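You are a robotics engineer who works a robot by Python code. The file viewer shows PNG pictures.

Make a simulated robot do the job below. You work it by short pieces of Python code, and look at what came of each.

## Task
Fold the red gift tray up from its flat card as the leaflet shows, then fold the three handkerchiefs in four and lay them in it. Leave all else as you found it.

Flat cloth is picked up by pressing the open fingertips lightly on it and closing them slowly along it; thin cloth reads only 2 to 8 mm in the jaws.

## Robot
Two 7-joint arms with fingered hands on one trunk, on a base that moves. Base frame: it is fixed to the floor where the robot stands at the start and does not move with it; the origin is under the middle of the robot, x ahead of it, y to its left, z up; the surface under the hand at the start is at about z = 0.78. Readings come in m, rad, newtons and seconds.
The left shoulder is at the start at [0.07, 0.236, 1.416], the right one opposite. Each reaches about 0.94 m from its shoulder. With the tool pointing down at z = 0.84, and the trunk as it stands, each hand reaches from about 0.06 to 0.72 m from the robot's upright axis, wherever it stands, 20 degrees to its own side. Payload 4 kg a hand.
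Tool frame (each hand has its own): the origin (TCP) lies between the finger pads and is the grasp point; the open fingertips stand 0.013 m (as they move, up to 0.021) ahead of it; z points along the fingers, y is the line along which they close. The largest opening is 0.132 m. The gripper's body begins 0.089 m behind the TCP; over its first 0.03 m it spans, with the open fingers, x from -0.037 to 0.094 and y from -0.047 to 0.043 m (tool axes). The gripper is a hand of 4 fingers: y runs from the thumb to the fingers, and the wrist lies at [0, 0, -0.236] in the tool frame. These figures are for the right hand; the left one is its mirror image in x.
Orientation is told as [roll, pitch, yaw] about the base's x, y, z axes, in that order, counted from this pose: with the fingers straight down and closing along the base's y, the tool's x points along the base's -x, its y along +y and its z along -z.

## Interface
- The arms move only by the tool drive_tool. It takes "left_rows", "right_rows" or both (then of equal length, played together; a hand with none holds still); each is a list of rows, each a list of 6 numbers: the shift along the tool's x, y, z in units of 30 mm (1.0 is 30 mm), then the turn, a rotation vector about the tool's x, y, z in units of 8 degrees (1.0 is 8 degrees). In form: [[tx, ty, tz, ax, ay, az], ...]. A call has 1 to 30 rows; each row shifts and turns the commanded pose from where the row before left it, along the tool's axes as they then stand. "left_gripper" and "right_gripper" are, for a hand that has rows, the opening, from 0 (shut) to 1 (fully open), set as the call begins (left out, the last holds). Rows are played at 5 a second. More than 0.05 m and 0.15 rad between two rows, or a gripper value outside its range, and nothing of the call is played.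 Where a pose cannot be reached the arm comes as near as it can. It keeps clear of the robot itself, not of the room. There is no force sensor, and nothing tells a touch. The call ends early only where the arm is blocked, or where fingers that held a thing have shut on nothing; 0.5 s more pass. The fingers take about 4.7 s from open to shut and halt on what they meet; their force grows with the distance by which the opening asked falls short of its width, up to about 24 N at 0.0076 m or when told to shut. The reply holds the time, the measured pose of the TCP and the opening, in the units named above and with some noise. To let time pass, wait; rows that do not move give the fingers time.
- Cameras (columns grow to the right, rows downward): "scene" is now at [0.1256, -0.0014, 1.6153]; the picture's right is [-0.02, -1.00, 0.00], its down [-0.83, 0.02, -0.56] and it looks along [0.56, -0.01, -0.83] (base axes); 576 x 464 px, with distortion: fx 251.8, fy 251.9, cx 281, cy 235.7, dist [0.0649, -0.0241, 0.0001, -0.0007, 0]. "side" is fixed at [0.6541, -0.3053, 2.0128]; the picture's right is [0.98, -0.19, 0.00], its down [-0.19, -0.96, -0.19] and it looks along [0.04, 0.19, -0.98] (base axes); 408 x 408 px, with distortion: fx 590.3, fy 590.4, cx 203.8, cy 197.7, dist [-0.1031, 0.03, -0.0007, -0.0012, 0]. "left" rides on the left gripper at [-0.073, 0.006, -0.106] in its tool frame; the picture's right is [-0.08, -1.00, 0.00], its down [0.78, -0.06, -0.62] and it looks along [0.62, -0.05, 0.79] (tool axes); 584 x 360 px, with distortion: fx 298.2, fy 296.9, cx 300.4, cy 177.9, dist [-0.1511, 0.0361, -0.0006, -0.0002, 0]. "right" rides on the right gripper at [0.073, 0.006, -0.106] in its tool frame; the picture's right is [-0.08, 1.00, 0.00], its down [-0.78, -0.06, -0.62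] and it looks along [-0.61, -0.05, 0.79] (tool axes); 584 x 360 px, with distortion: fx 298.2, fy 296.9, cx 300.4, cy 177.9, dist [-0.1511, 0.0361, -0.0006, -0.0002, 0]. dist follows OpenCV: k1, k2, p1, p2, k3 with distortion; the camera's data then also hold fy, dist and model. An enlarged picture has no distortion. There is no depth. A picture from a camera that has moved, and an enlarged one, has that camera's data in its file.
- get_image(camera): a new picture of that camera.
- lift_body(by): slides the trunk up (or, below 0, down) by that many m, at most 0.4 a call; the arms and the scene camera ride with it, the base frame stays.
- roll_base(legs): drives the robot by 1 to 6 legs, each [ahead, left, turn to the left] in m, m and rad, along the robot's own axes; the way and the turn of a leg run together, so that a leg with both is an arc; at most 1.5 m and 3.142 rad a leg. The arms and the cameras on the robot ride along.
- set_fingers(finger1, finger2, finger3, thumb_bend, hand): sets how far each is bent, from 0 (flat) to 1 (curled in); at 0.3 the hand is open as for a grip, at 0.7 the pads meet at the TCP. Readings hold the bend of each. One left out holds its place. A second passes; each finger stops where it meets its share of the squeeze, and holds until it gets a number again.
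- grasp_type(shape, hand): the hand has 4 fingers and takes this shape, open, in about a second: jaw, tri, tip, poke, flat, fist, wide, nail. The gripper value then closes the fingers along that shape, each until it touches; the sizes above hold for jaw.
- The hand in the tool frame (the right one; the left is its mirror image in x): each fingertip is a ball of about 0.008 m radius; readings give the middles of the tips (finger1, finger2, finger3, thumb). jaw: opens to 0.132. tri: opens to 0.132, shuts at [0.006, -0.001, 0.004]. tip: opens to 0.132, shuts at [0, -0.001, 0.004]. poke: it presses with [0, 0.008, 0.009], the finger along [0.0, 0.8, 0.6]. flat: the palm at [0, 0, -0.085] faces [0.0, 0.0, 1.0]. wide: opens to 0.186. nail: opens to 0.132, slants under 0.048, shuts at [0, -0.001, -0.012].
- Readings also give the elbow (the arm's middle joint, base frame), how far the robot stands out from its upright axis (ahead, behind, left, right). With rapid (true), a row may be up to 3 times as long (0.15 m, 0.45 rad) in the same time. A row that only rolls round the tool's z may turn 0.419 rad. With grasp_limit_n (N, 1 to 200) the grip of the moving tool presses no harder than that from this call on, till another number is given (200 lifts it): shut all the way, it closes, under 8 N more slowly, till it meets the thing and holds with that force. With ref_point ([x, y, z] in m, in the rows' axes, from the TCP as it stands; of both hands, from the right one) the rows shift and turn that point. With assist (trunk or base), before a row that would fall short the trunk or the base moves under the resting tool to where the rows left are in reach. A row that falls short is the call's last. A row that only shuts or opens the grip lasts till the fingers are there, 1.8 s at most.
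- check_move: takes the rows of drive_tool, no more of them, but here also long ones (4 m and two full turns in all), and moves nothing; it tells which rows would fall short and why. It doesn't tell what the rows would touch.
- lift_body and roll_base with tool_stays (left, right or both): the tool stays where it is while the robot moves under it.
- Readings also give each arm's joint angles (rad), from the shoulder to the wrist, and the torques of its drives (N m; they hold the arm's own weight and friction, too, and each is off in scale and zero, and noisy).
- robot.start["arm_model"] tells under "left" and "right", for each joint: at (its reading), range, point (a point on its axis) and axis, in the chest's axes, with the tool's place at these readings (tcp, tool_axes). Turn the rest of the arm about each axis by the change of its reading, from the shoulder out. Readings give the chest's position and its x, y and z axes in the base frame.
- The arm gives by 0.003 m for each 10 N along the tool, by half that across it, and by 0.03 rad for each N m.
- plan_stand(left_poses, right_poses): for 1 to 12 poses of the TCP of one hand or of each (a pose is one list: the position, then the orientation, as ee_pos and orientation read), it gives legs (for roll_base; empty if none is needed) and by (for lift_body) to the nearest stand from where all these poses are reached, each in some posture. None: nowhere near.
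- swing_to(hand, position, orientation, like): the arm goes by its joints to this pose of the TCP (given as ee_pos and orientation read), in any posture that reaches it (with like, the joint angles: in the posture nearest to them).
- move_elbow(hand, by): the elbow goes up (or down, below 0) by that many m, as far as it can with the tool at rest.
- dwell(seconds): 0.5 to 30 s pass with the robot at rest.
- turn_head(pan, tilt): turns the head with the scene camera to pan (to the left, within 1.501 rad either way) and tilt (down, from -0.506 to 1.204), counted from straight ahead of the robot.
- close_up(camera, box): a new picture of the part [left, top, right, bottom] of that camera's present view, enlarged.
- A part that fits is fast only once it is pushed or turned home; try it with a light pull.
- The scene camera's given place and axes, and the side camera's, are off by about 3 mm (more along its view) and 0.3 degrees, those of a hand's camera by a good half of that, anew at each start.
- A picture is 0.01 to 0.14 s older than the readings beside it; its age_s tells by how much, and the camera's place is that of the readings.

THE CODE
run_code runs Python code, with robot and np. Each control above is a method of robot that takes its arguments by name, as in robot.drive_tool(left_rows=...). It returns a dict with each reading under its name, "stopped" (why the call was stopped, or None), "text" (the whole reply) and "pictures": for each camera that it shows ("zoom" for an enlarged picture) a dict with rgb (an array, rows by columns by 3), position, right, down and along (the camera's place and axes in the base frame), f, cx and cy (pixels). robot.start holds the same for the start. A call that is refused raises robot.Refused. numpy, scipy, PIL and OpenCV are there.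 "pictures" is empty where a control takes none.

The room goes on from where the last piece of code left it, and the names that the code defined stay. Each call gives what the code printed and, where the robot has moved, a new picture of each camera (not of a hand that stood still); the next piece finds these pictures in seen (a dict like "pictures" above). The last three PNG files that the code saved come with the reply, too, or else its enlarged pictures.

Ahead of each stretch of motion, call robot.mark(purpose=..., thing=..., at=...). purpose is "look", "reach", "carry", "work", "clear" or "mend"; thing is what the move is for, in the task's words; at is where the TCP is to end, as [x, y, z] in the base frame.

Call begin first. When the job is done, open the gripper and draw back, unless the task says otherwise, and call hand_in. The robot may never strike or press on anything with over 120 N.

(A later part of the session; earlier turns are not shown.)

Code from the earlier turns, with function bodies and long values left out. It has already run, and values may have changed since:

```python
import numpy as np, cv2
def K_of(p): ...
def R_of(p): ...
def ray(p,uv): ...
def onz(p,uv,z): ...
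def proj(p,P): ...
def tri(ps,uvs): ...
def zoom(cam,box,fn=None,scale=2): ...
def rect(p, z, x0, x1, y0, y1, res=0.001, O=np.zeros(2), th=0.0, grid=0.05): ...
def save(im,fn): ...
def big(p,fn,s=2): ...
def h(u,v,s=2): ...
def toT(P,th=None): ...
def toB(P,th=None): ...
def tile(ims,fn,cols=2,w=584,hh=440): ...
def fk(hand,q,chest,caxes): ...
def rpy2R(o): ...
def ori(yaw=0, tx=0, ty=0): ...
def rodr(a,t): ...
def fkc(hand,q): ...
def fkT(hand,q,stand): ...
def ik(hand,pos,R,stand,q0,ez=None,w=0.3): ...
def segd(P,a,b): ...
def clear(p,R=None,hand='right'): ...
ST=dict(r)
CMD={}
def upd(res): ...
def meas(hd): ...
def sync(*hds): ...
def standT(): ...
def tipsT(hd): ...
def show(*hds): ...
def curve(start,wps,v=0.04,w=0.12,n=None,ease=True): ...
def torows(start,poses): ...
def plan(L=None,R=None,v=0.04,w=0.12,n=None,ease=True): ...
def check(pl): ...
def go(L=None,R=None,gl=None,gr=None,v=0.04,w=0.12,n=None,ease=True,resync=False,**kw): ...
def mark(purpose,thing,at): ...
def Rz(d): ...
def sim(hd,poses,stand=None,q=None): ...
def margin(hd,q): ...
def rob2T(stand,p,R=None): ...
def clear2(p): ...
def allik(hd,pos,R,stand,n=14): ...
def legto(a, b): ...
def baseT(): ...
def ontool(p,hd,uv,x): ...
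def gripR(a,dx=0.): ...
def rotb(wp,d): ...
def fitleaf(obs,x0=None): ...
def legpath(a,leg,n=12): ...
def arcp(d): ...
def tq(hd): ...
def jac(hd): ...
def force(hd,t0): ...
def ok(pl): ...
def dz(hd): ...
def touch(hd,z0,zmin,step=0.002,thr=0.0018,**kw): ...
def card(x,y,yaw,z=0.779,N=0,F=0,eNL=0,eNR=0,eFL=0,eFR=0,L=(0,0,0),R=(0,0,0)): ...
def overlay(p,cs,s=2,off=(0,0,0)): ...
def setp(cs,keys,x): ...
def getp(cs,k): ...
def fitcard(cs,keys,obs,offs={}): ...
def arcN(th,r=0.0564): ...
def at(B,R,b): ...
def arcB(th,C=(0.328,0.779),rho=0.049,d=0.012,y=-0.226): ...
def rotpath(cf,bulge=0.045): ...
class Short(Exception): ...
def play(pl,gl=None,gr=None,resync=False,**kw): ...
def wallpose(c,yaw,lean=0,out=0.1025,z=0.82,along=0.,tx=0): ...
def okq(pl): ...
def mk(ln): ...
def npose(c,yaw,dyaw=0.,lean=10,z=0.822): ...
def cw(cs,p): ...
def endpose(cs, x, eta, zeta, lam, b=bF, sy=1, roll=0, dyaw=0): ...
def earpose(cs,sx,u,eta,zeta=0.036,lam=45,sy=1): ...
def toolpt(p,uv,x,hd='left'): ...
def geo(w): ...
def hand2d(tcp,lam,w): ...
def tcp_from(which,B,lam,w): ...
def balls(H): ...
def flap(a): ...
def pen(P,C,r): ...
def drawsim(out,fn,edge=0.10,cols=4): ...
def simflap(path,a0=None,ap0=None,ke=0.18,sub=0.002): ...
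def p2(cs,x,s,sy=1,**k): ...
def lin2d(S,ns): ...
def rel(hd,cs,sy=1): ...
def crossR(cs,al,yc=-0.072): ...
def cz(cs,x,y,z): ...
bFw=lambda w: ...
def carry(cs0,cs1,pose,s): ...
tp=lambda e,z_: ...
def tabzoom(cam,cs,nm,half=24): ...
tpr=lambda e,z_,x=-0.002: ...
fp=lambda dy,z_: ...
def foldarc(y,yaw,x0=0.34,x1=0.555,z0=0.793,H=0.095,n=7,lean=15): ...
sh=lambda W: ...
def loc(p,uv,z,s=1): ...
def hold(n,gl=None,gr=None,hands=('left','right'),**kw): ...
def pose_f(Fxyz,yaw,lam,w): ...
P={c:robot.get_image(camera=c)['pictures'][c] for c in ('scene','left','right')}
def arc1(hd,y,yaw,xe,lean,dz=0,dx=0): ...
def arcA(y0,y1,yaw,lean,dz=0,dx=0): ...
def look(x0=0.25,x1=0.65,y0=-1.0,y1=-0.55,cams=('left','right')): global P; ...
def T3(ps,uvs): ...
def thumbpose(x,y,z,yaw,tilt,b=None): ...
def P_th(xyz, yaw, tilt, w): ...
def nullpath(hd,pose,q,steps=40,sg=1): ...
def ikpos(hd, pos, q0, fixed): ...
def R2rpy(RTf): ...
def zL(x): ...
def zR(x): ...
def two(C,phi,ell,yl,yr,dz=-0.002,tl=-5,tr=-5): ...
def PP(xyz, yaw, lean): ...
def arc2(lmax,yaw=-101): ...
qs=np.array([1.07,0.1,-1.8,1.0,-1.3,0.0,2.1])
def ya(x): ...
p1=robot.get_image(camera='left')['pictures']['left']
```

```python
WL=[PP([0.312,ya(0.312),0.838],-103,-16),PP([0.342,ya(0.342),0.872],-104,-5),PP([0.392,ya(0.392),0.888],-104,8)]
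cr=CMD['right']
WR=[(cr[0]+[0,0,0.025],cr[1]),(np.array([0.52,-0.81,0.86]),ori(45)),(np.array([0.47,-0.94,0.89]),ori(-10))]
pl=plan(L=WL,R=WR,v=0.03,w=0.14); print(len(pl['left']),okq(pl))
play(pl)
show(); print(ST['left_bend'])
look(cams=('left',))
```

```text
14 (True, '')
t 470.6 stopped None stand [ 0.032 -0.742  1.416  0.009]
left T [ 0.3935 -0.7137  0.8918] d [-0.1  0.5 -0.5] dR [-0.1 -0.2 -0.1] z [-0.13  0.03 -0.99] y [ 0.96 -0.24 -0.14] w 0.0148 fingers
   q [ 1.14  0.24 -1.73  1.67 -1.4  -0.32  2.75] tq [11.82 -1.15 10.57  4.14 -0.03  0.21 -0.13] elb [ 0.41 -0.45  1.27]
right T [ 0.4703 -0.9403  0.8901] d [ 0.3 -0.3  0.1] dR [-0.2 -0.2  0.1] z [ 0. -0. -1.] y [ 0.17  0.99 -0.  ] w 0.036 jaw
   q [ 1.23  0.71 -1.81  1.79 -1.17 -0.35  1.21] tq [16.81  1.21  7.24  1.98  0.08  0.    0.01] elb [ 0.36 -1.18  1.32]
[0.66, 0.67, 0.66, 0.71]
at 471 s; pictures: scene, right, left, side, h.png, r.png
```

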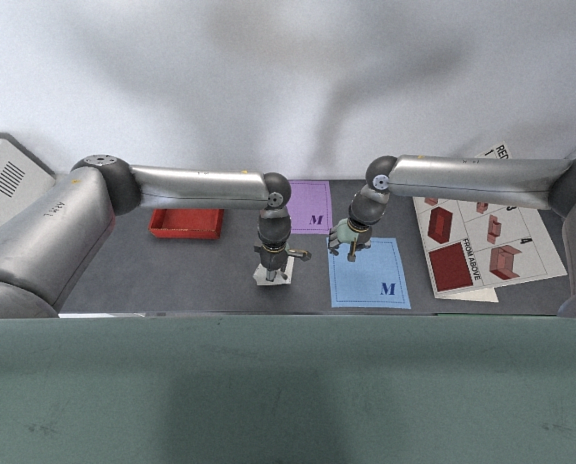

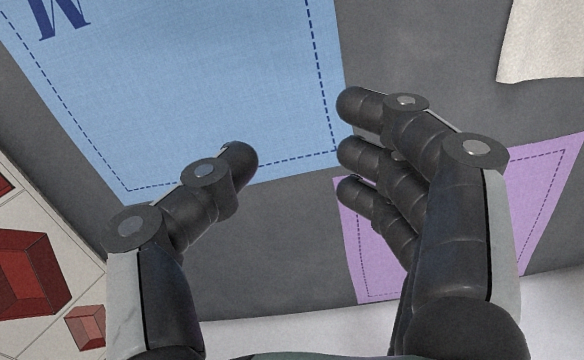

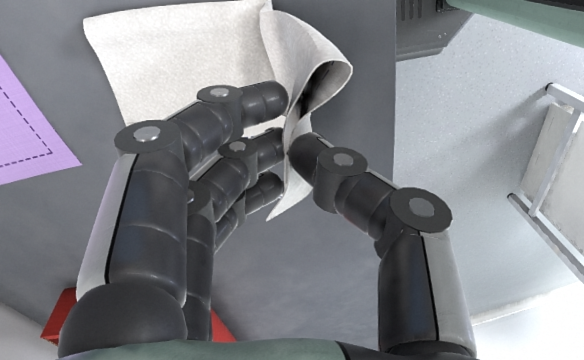

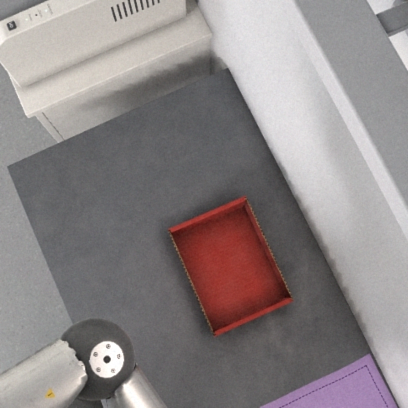

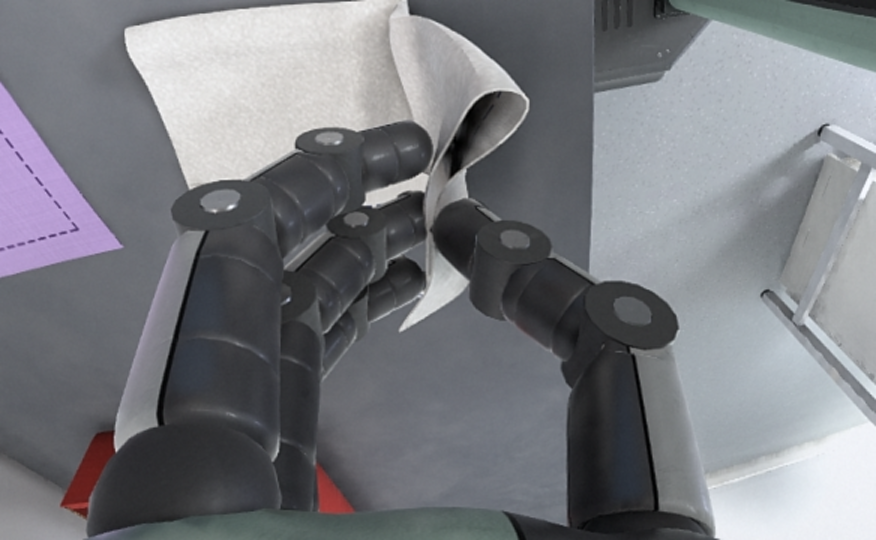

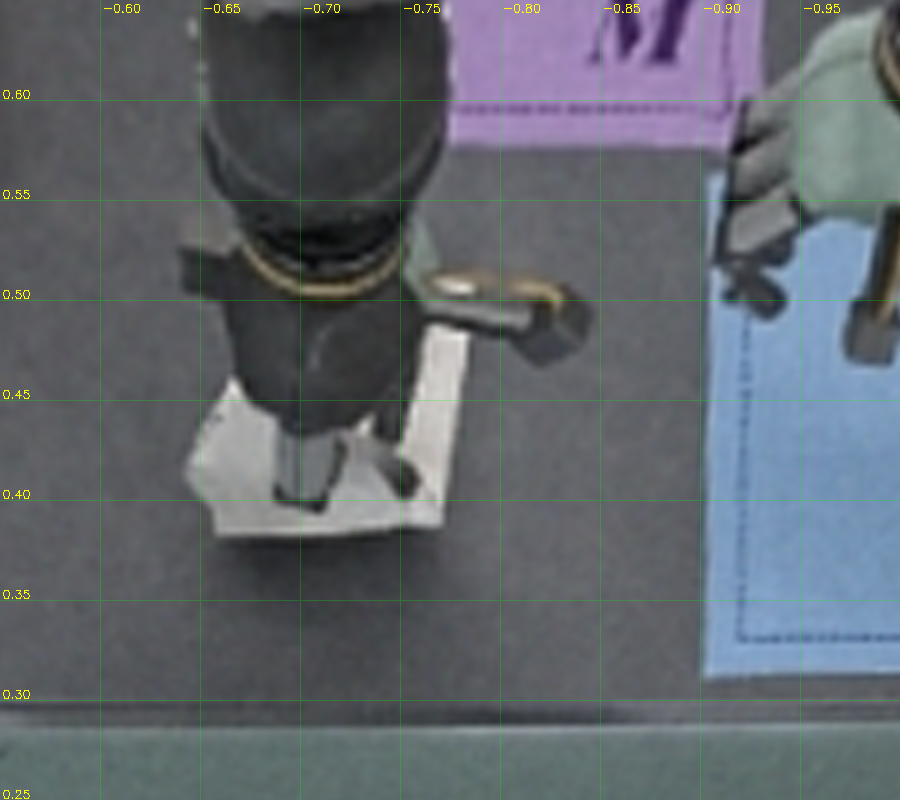

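```python
print(loc(P['left'],(126,30),0.785,1.5),loc(P['left'],(188,188),0.782,1.5))
go(L=[PP([0.425,ya(0.425),0.886],-103,14),PP([0.452,ya(0.452),0.874],-102,18)],v=0.015)
st=standT()
r=upd(robot.roll_base(legs=[legto((st[0],st[1],st[3]),(0.11,-0.80,0.0))],tool_stays='left')); sync()
show(); print(ST['left_bend'])
look(cams=('left',))
```

```text
[ 0.5091 -0.7819  0.785 ] [ 0.5209 -0.7034  0.782 ]
t 475.2 stopped None stand [ 0.109 -0.8    1.416 -0.006]
left T [ 0.4526 -0.7267  0.8776] d [0. 0. 0.] dR [0. 0. 0.] z [-0.3   0.06 -0.95] y [ 0.93 -0.2  -0.31] w 0.0148 fingers
   q [ 1.28  0.28 -1.96  1.64 -1.24 -0.04  2.73] tq [12.35 -1.33  9.47  2.36 -0.32  0.41 -0.17] elb [ 0.5  -0.5   1.31]
right T [ 0.5434 -1.0025  0.8899] d [0. 0. 0.] dR [0. 0. 0.] z [ 0. -0. -1.] y [0.18 0.98 0.  ] w 0.036 jaw
   q [ 1.23  0.72 -1.81  1.79 -1.17 -0.35  1.22] tq [16.56  1.07  7.41  1.85  0.1   0.09 -0.03] elb [ 0.44 -1.24  1.32]
[0.66, 0.67, 0.66, 0.71]
at 475 s; pictures: scene, right, left, side, h.png, r.png
```

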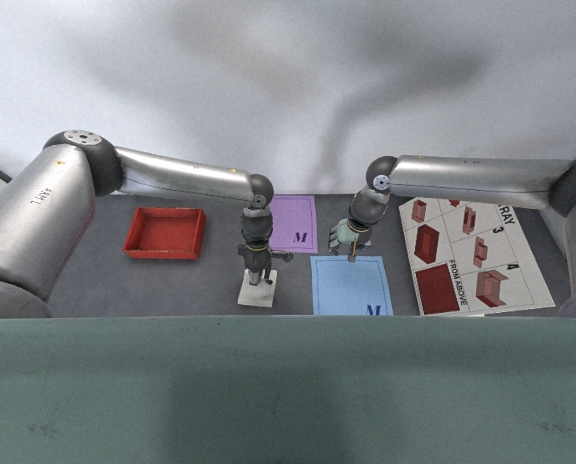

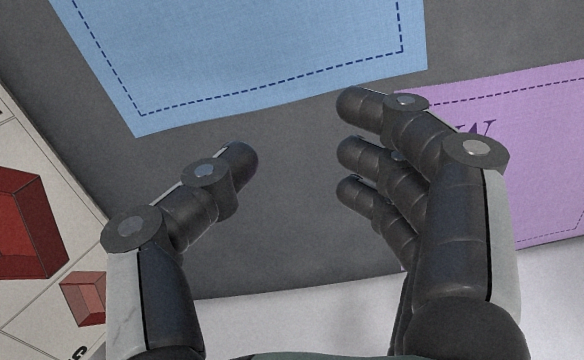

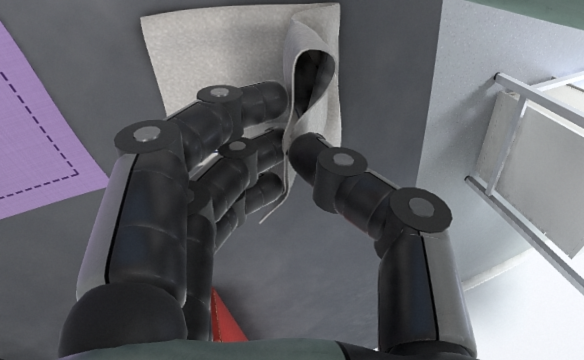

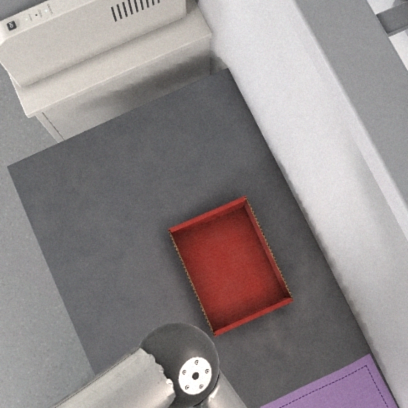

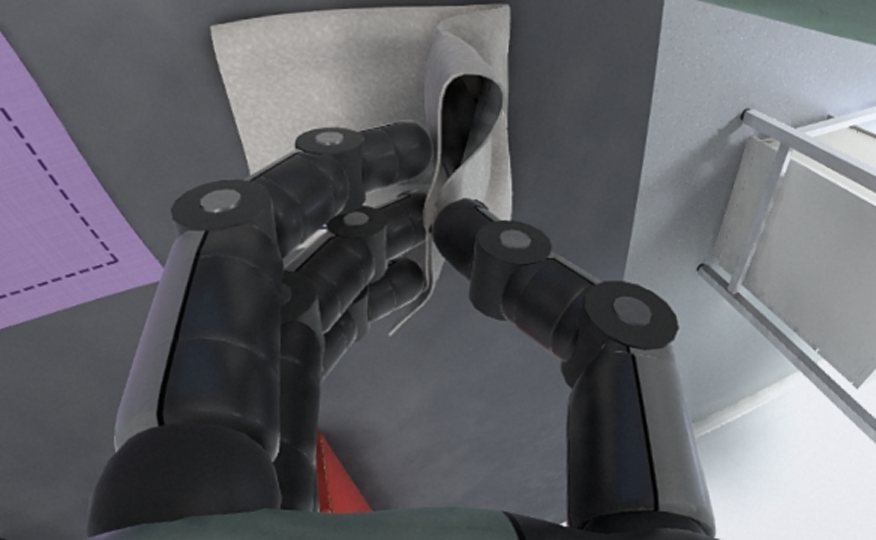

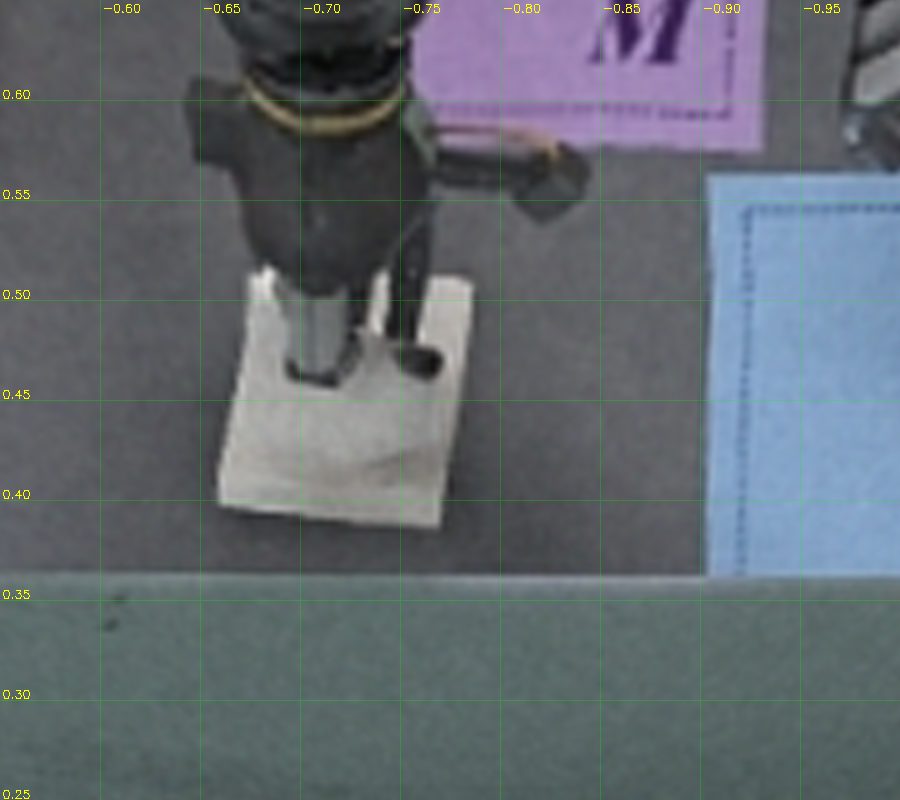

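```python
print(loc(P['left'],(211,26),0.785,1.5),loc(P['left'],(249,172),0.782,1.5))
for lm in (36,32,28):
    WL=[PP([0.485,-0.738,0.845],-101,0.8*lm),PP([0.503,-0.746,0.809],-101,lm)]
    pl=plan(L=WL,v=0.014,w=0.08); o=okq(pl); print(lm,o)
    if o[0]: break
mark('work','white handkerchief',WL[-1][0])
play(pl)
show('left'); print(ST['left_bend'],np.round(tipsT('left'),4))
look(cams=('left',)); z=zoom('scene',(210,245,310,315),'z.png',2)
```

```text
[ 0.5095 -0.7831  0.785 ] [ 0.5187 -0.7211  0.782 ]
36 (True, '')
t 477.9 stopped None stand [ 0.108 -0.8    1.416 -0.006]
left T [ 0.5041 -0.7465  0.8145] d [-2.2  0.2  2.4] dR [-0.2 -0.1  0. ] z [-0.58  0.11 -0.81] y [ 0.8  -0.16 -0.59] w 0.0148 fingers
   q [ 1.14 -0.27 -2.52  0.56 -1.21  0.86  2.3 ] tq [13.9  -2.96  3.43 -3.87 -0.75  0.42 -0.06] elb [ 0.46 -0.68  1.26]
[0.66, 0.67, 0.66, 0.71] [[ 0.5076 -0.7709  0.8021]
 [ 0.5088 -0.7472  0.801 ]
 [ 0.5175 -0.7257  0.8021]
 [ 0.4991 -0.7462  0.8156]]
at 478 s; pictures: scene, left, side, h.png, r.png, z.png
```

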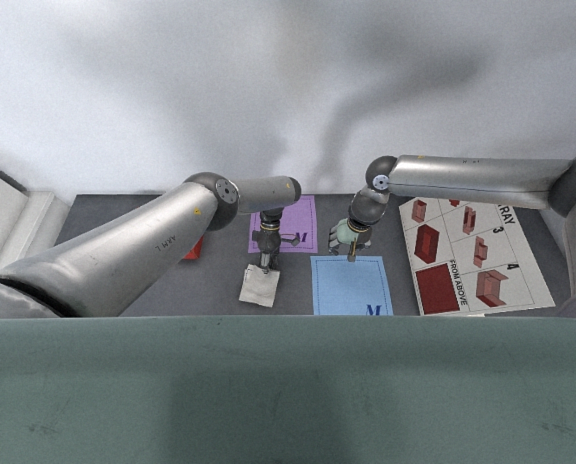

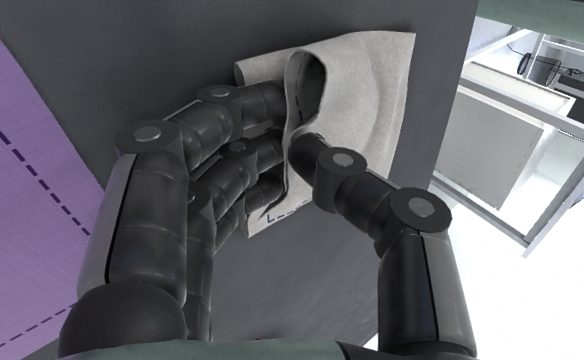

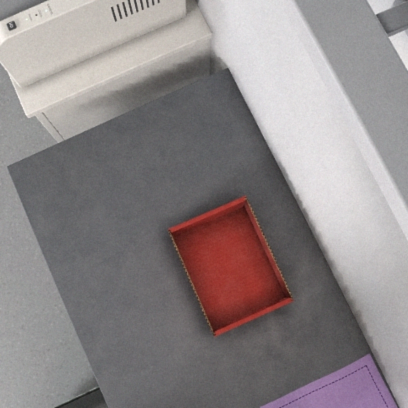

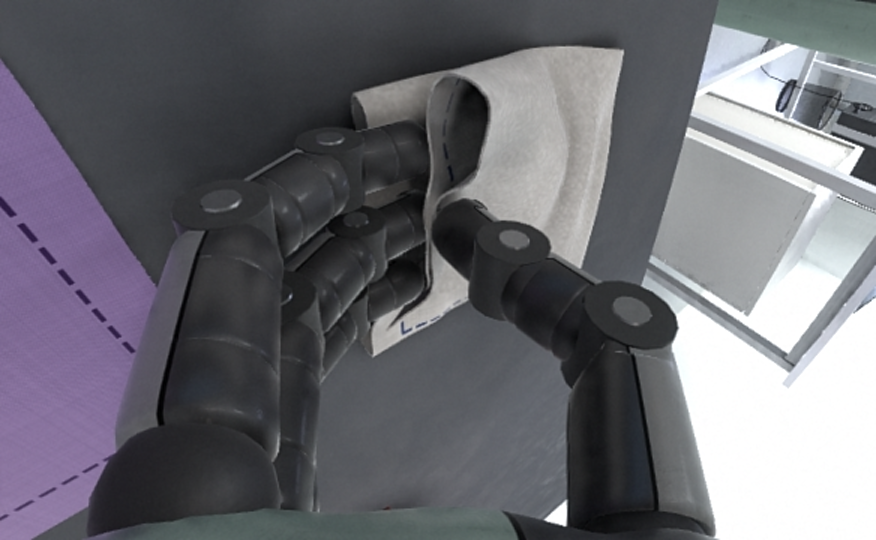

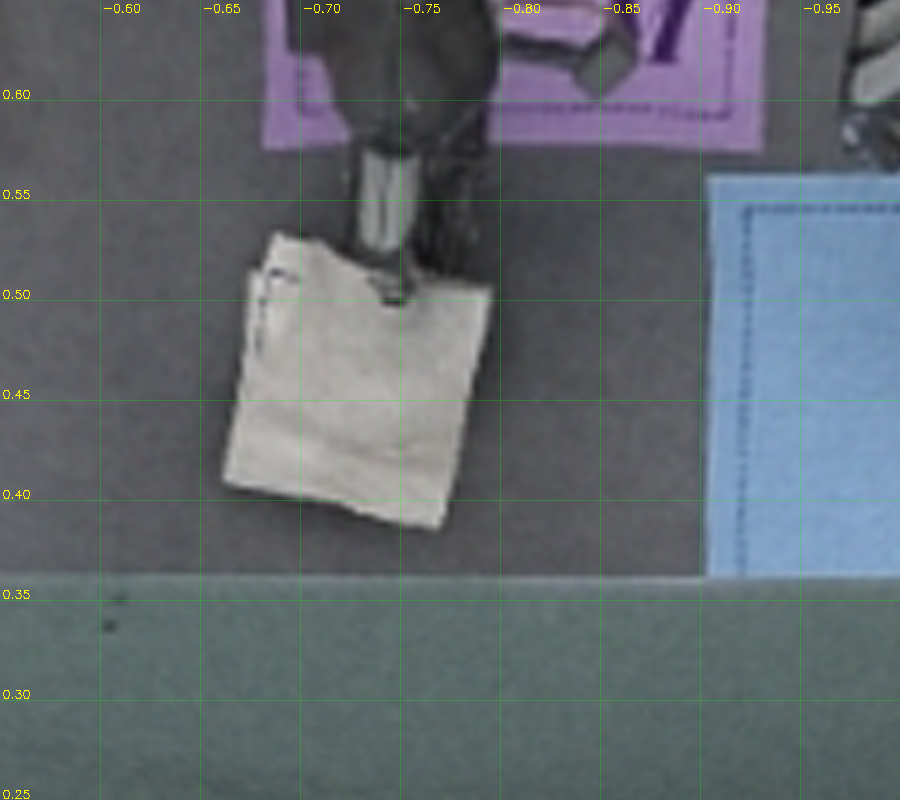

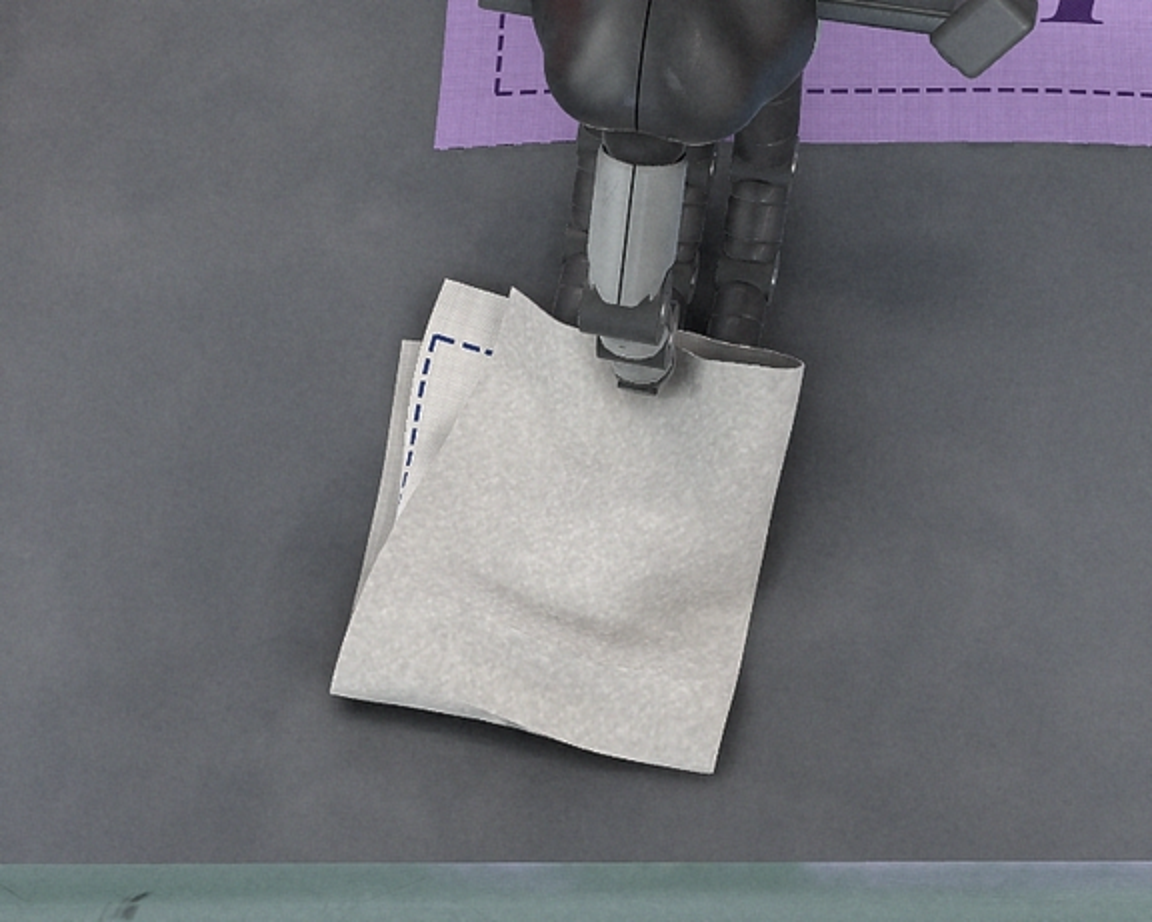

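```python
a=curve(CMD['left'],[PP([0.518,-0.7485,0.814],-101,27)],n=7,ease=False)
b=curve(a[-1],[PP([0.523,-0.749,0.835],-101,18),PP([0.50,-0.735,0.885],-105,3)],v=0.02,w=0.1)
pl={'left':a+b}; print(okq(pl))
mark('clear','white handkerchief',b[-1][0])
play(pl,gl=0.05/0.132)
show('left')
look(cams=('left',)); z=zoom('scene',(210,245,310,315),'z.png',2)
```

```text
(True, '')
t 481.5 stopped None stand [ 0.108 -0.799  1.416 -0.006]
left T [ 0.4987 -0.7336  0.8918] d [-2.5  1.7  2.4] dR [-0.2 -0.4  0.1] z [-0.04  0.01 -1.  ] y [ 0.97 -0.26 -0.04] w 0.0484 jaw
   q [ 1.4   0.3  -2.07  1.79 -1.08 -0.23  2.78] tq [12.67 -0.06 10.32  2.35  0.09  0.19 -0.19] elb [ 0.51 -0.49  1.34]
at 482 s; pictures: scene, left, side, h.png, r.png, z.png
```

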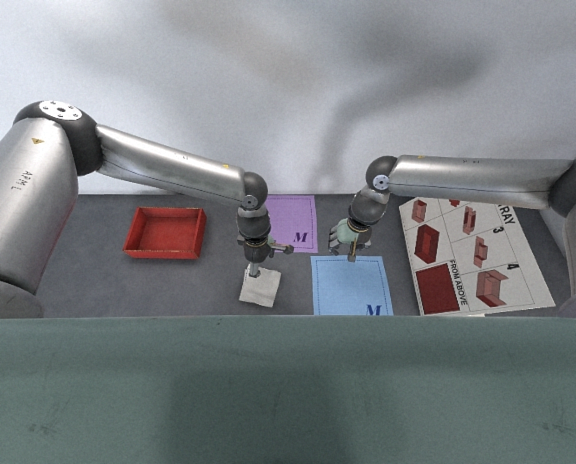

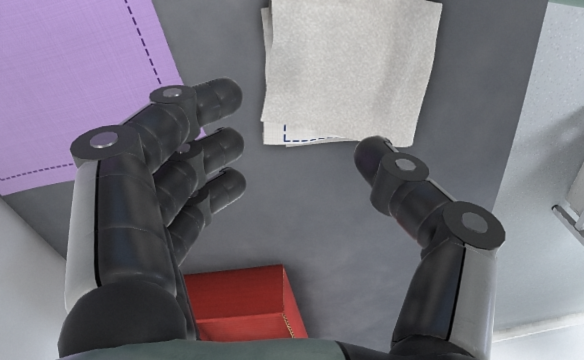

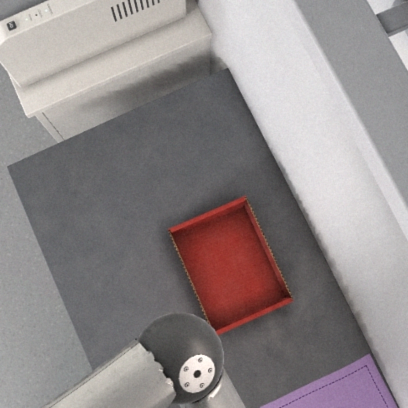

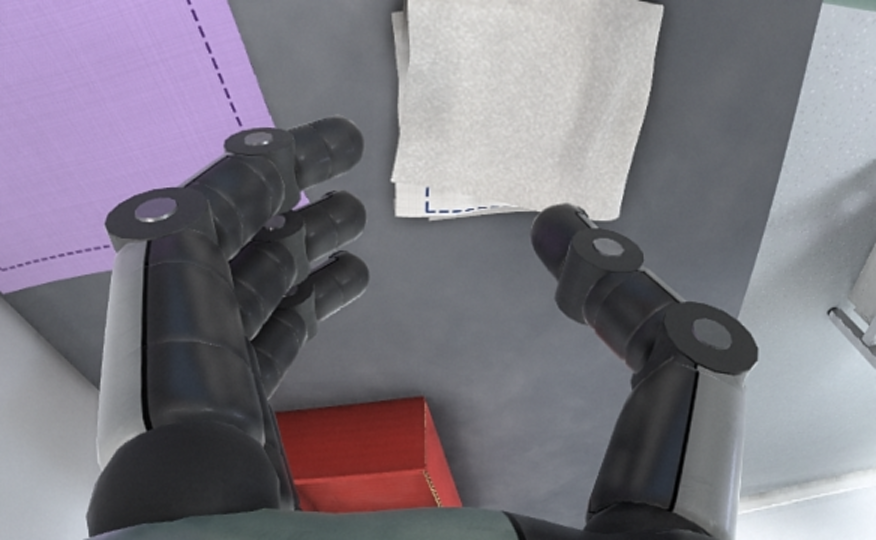

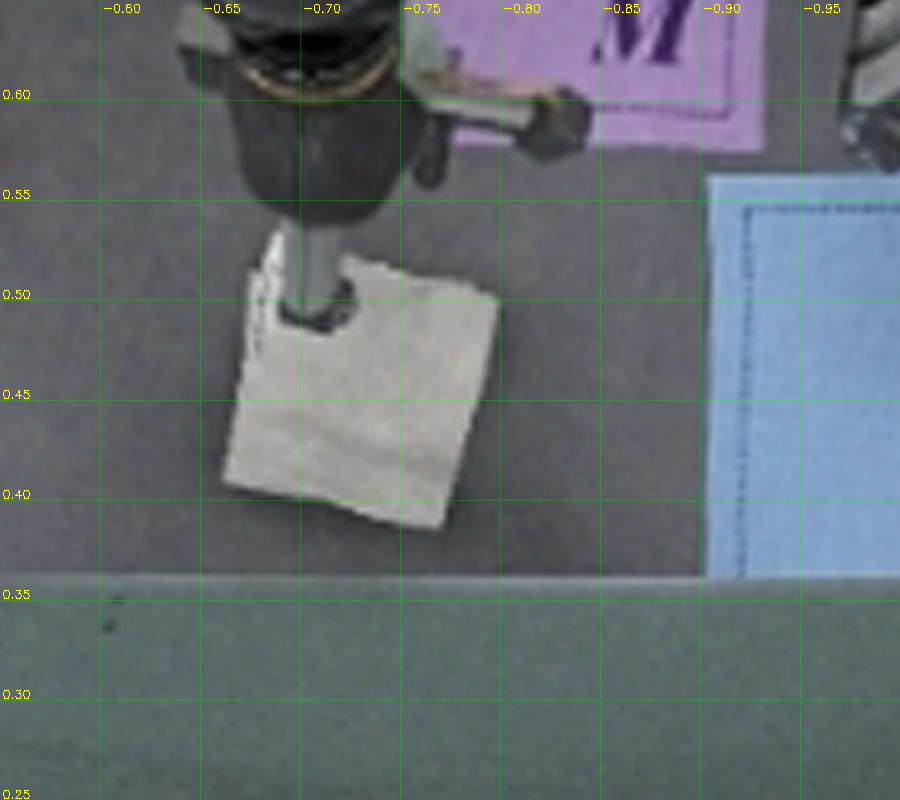

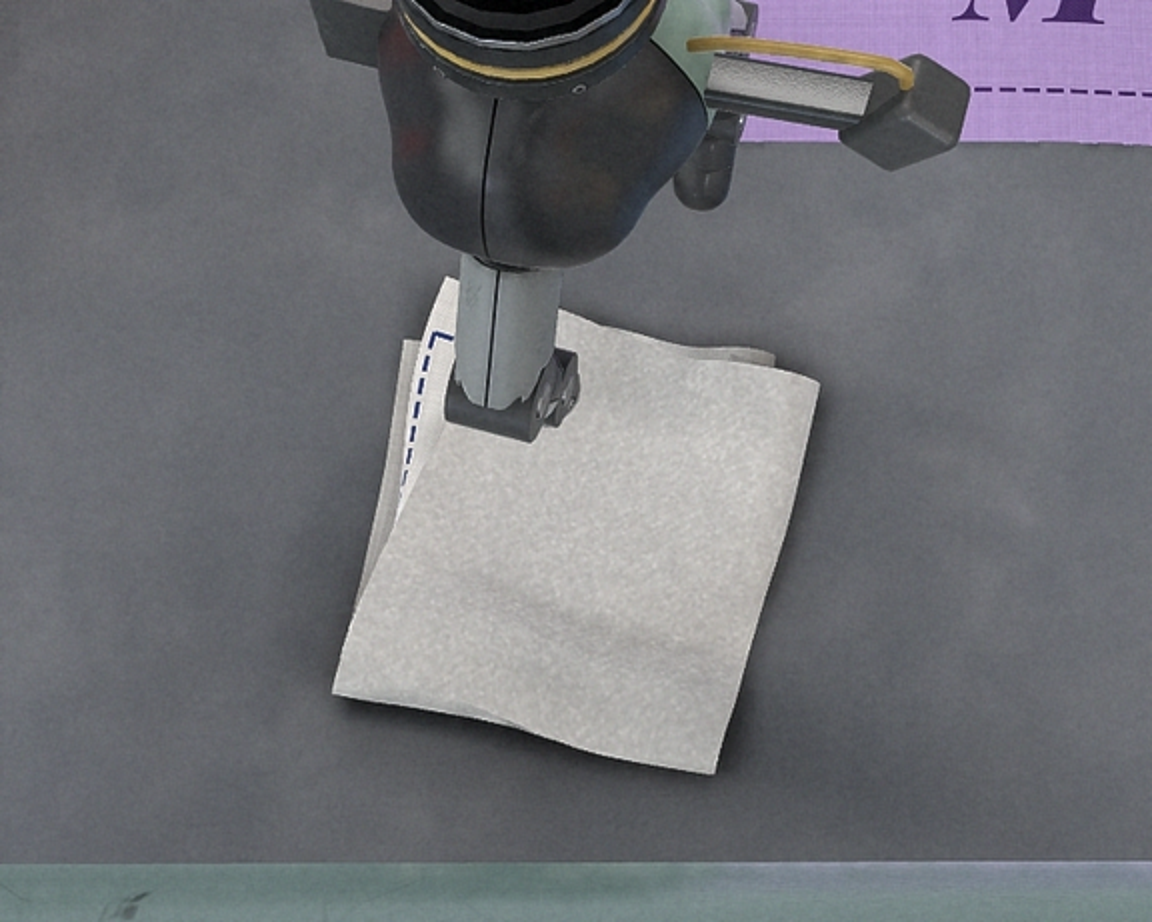

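```python
sync('left'); CMD['left']=(CMD['left'][0]+[0,0,0.0005],CMD['left'][1])
for nm,uv,zz in (('near R',(662,5),0.79),('near L',(617,218),0.79),('near mid',(645,110),0.79),('far TL',(396,216),0.785),('BR',(429,220),0.78),('far fold1',(391,12),0.785)):
    print(nm,loc(P['left'],uv,zz,1.5))
zt=zoom('scene',(110,195,220,270),'z.png',2)
G=pose_f([0.438,-0.7215,0.788],-103,1.5,0.038)
pl=plan(L=[(np.array([0.43,-0.718,0.85]),ori(-106)),(G[0]+[0,0,0.015],G[1]),G],v=0.02); print(okq(pl),np.round(sim('left',pl['left'])[-1][0],2))
```

```text
near R [ 0.3935 -0.7684  0.79  ]
near L [ 0.4121 -0.6586  0.79  ]
near mid [ 0.3996 -0.7204  0.79  ]
far TL [ 0.5346 -0.6824  0.785 ]
BR [ 0.5179 -0.6729  0.78  ]
far fold1 [ 0.5111 -0.784   0.785 ]
(True, '') [ 1.17  0.3  -2.22  1.8  -0.87 -0.56  2.77]
at 482 s; pictures: scene, side, z.png
```

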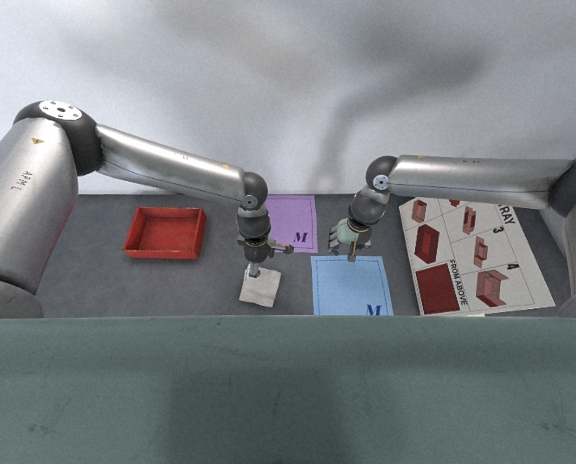

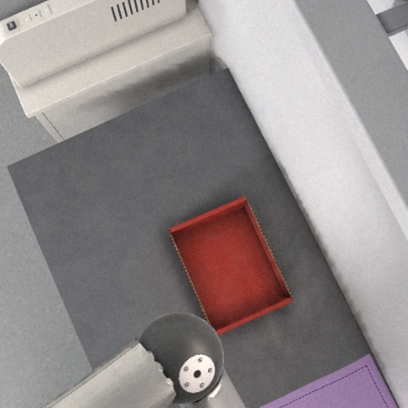

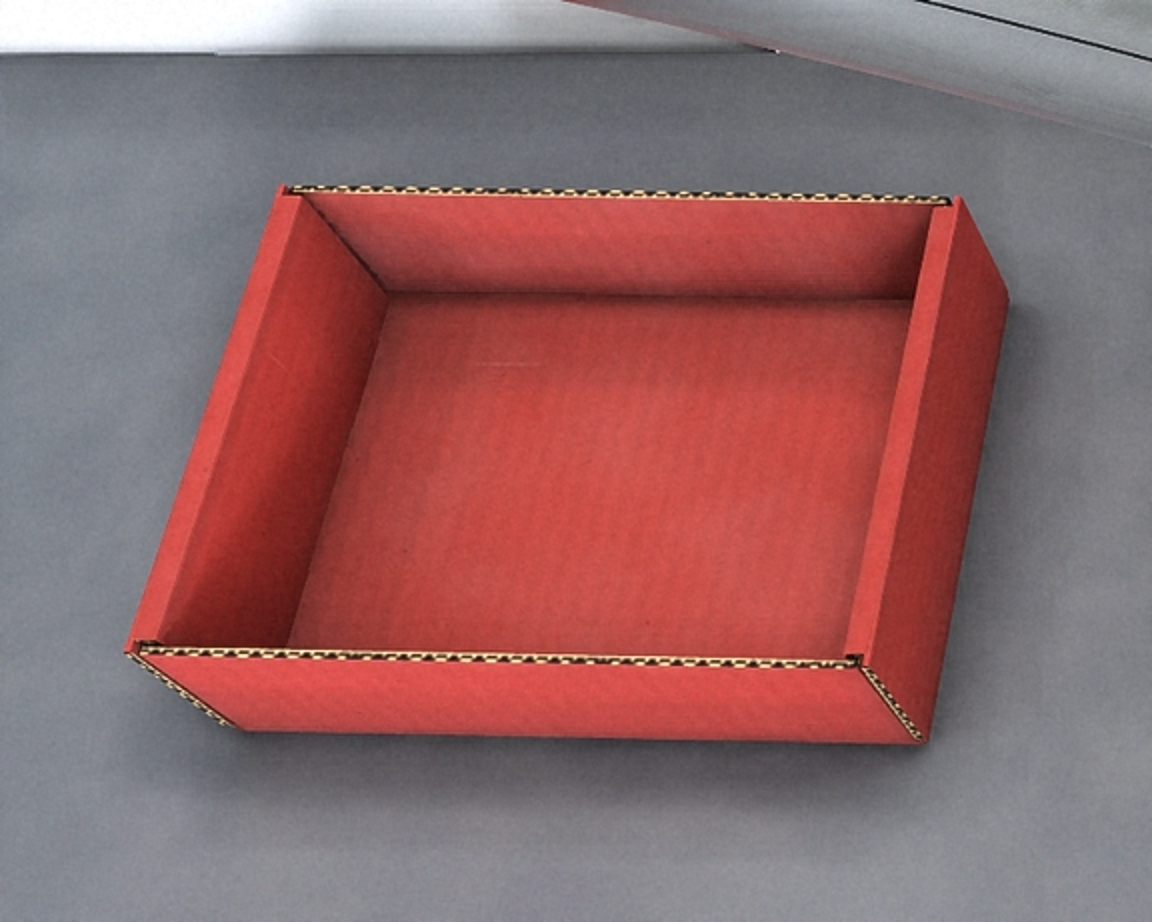

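```python
print('tray top inner corners',[np.round(loc(zt,uv,0.840,2),4).tolist() for uv in ((301,195),(932,206),(847,657),(162,644))])
G=pose_f([0.440,-0.7224,0.7878],-102,1.5,0.038)
mark('reach','white handkerchief',G[0])
go(L=[(np.array([0.43,-0.718,0.85]),ori(-105)),(G[0]+[0,0,0.018],G[1]),G],v=0.016,gl=0.038/0.132)
show('left'); print(np.round(tipsT('left'),4))
p1=robot.get_image(camera='left')['pictures']['left']; big(p1,'l.png',2)
```

```text
tray top inner corners [[0.724, -0.2985, 0.84], [0.7187, -0.5093, 0.84], [0.5557, -0.5063, 0.84], [0.5609, -0.296, 0.84]]
t 484.0 stopped None stand [ 0.106 -0.799  1.416 -0.006]
left T [ 0.4139 -0.7175  0.7944] d [-0.  -0.6  2.3] dR [ 0.1 -0.  -0.1] z [ 0.03 -0.   -1.  ] y [ 0.98 -0.21  0.03] w 0.0386 jaw
   q [ 1.05  0.38 -2.04  1.78 -0.98 -0.63  2.7 ] tq [ 8.64  0.32  6.81  3.88  0.4   0.11 -0.14] elb [ 0.46 -0.46  1.24]
[[ 0.436  -0.7457  0.7902]
 [ 0.4398 -0.7229  0.7902]
 [ 0.4453 -0.701   0.7908]
 [ 0.3864 -0.7118  0.7908]]
at 484 s; pictures: scene, left, side, l.png
```

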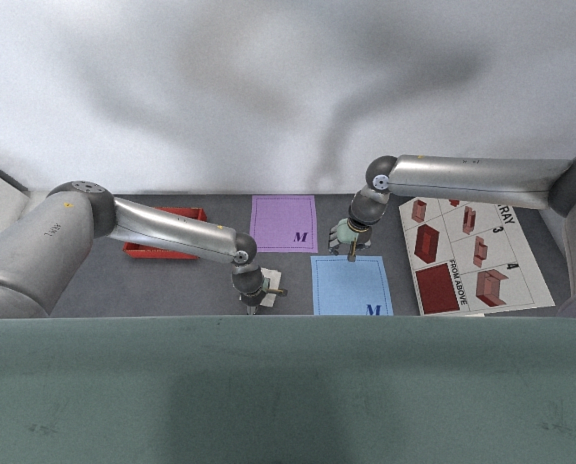

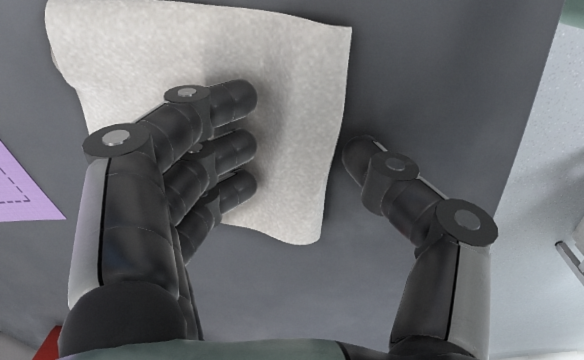

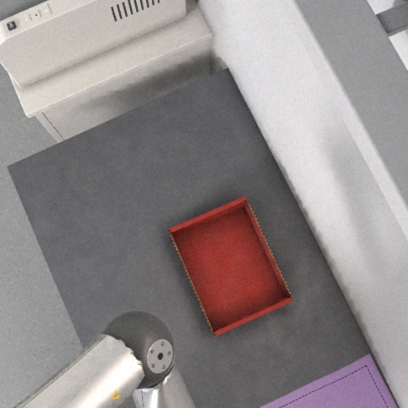

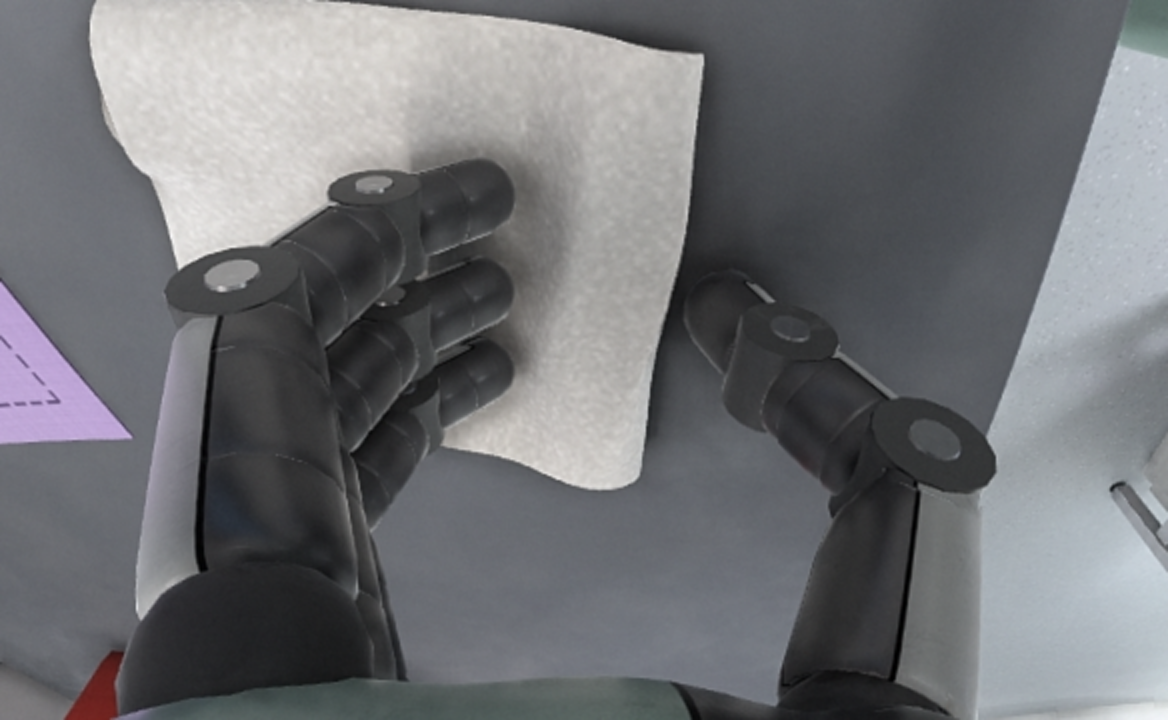

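```python
G=pose_f([0.440,-0.7224,0.7886],-102,3.5,0.038)
mark('work','white handkerchief',G[0])
play({'left':[G]*8},gl=0)
show('left'); print(np.round(tipsT('left'),4),ST['left_bend'])
p1=robot.get_image(camera='left')['pictures']['left']; big(p1,'l.png',2)
```

```text
t 486.1 stopped None stand [ 0.106 -0.799  1.416 -0.006]
left T [ 0.4133 -0.7175  0.7952] d [-0.5 -0.7  3.2] dR [ 0.   0.2 -0.3] z [ 0.06 -0.01 -1.  ] y [ 0.98 -0.21  0.06] w 0.0006 jaw
   q [ 1.05  0.39 -2.05  1.81 -0.96 -0.68  2.7 ] tq [ 8.29 -0.13  5.83  2.    0.3  -0.2  -0.03] elb [ 0.45 -0.46  1.24]
[[ 0.4095 -0.7401  0.7905]
 [ 0.4178 -0.718   0.7893]
 [ 0.4241 -0.6963  0.79  ]
 [ 0.3982 -0.7146  0.7891]] [0.72, 0.71, 0.71, 0.67]
at 486 s; pictures: scene, left, side, l.png
```

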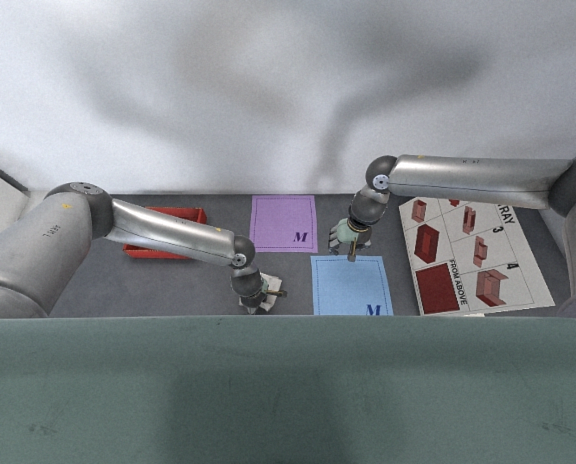

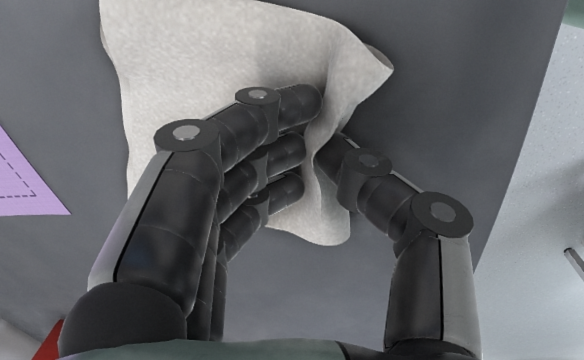

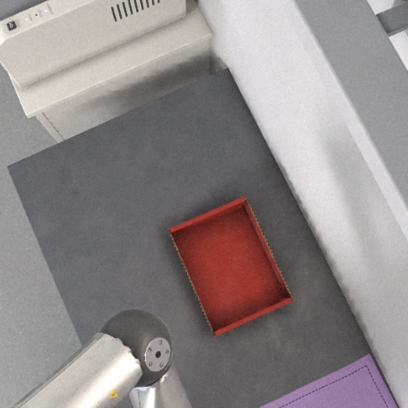

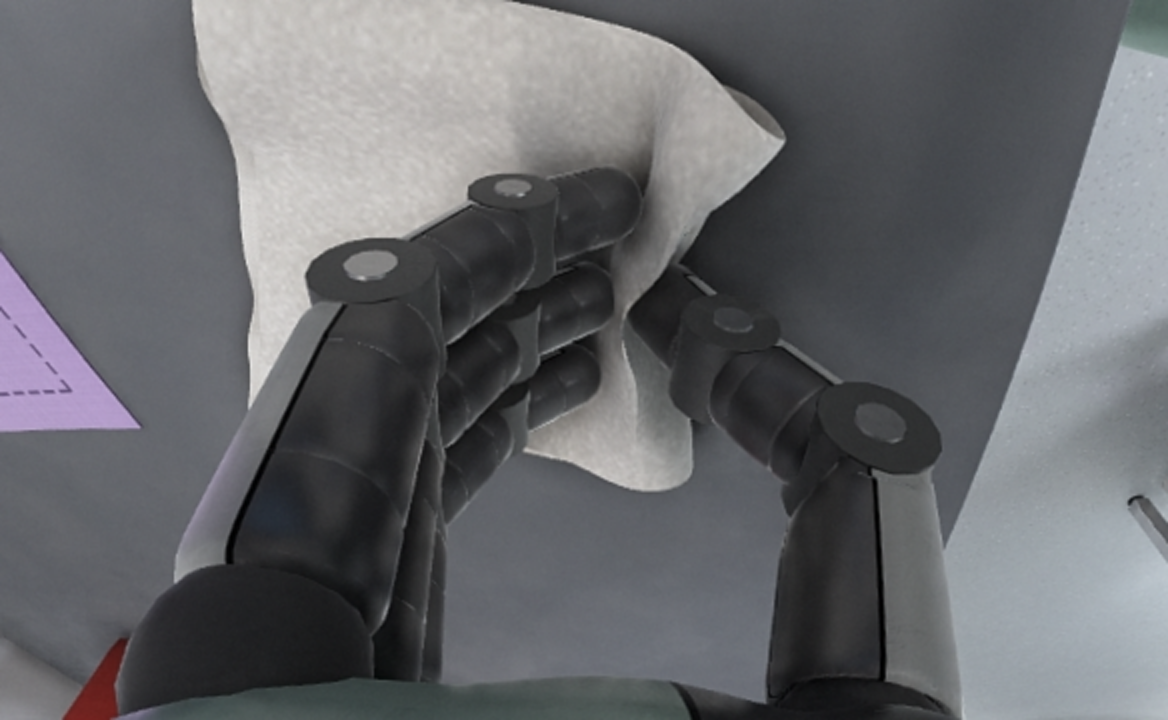

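```python
P={c:robot.get_image(camera=c)['pictures'][c] for c in ('scene','side','left')}
big(P['scene'],'s.png',2); big(P['side'],'sd.png',2); big(P['left'],'l.png',2)
print(CMD['left'][0],CMD['right'][0],standT())
```

```text
[ 0.4138 -0.7168  0.792 ] [ 0.5434 -1.0025  0.8899] (np.float64(0.1063123642967396), np.float64(-0.799119172087391), np.float64(1.4159), np.float64(-0.005582083035189145))
at 487 s; pictures: s.png, sd.png, l.png
```

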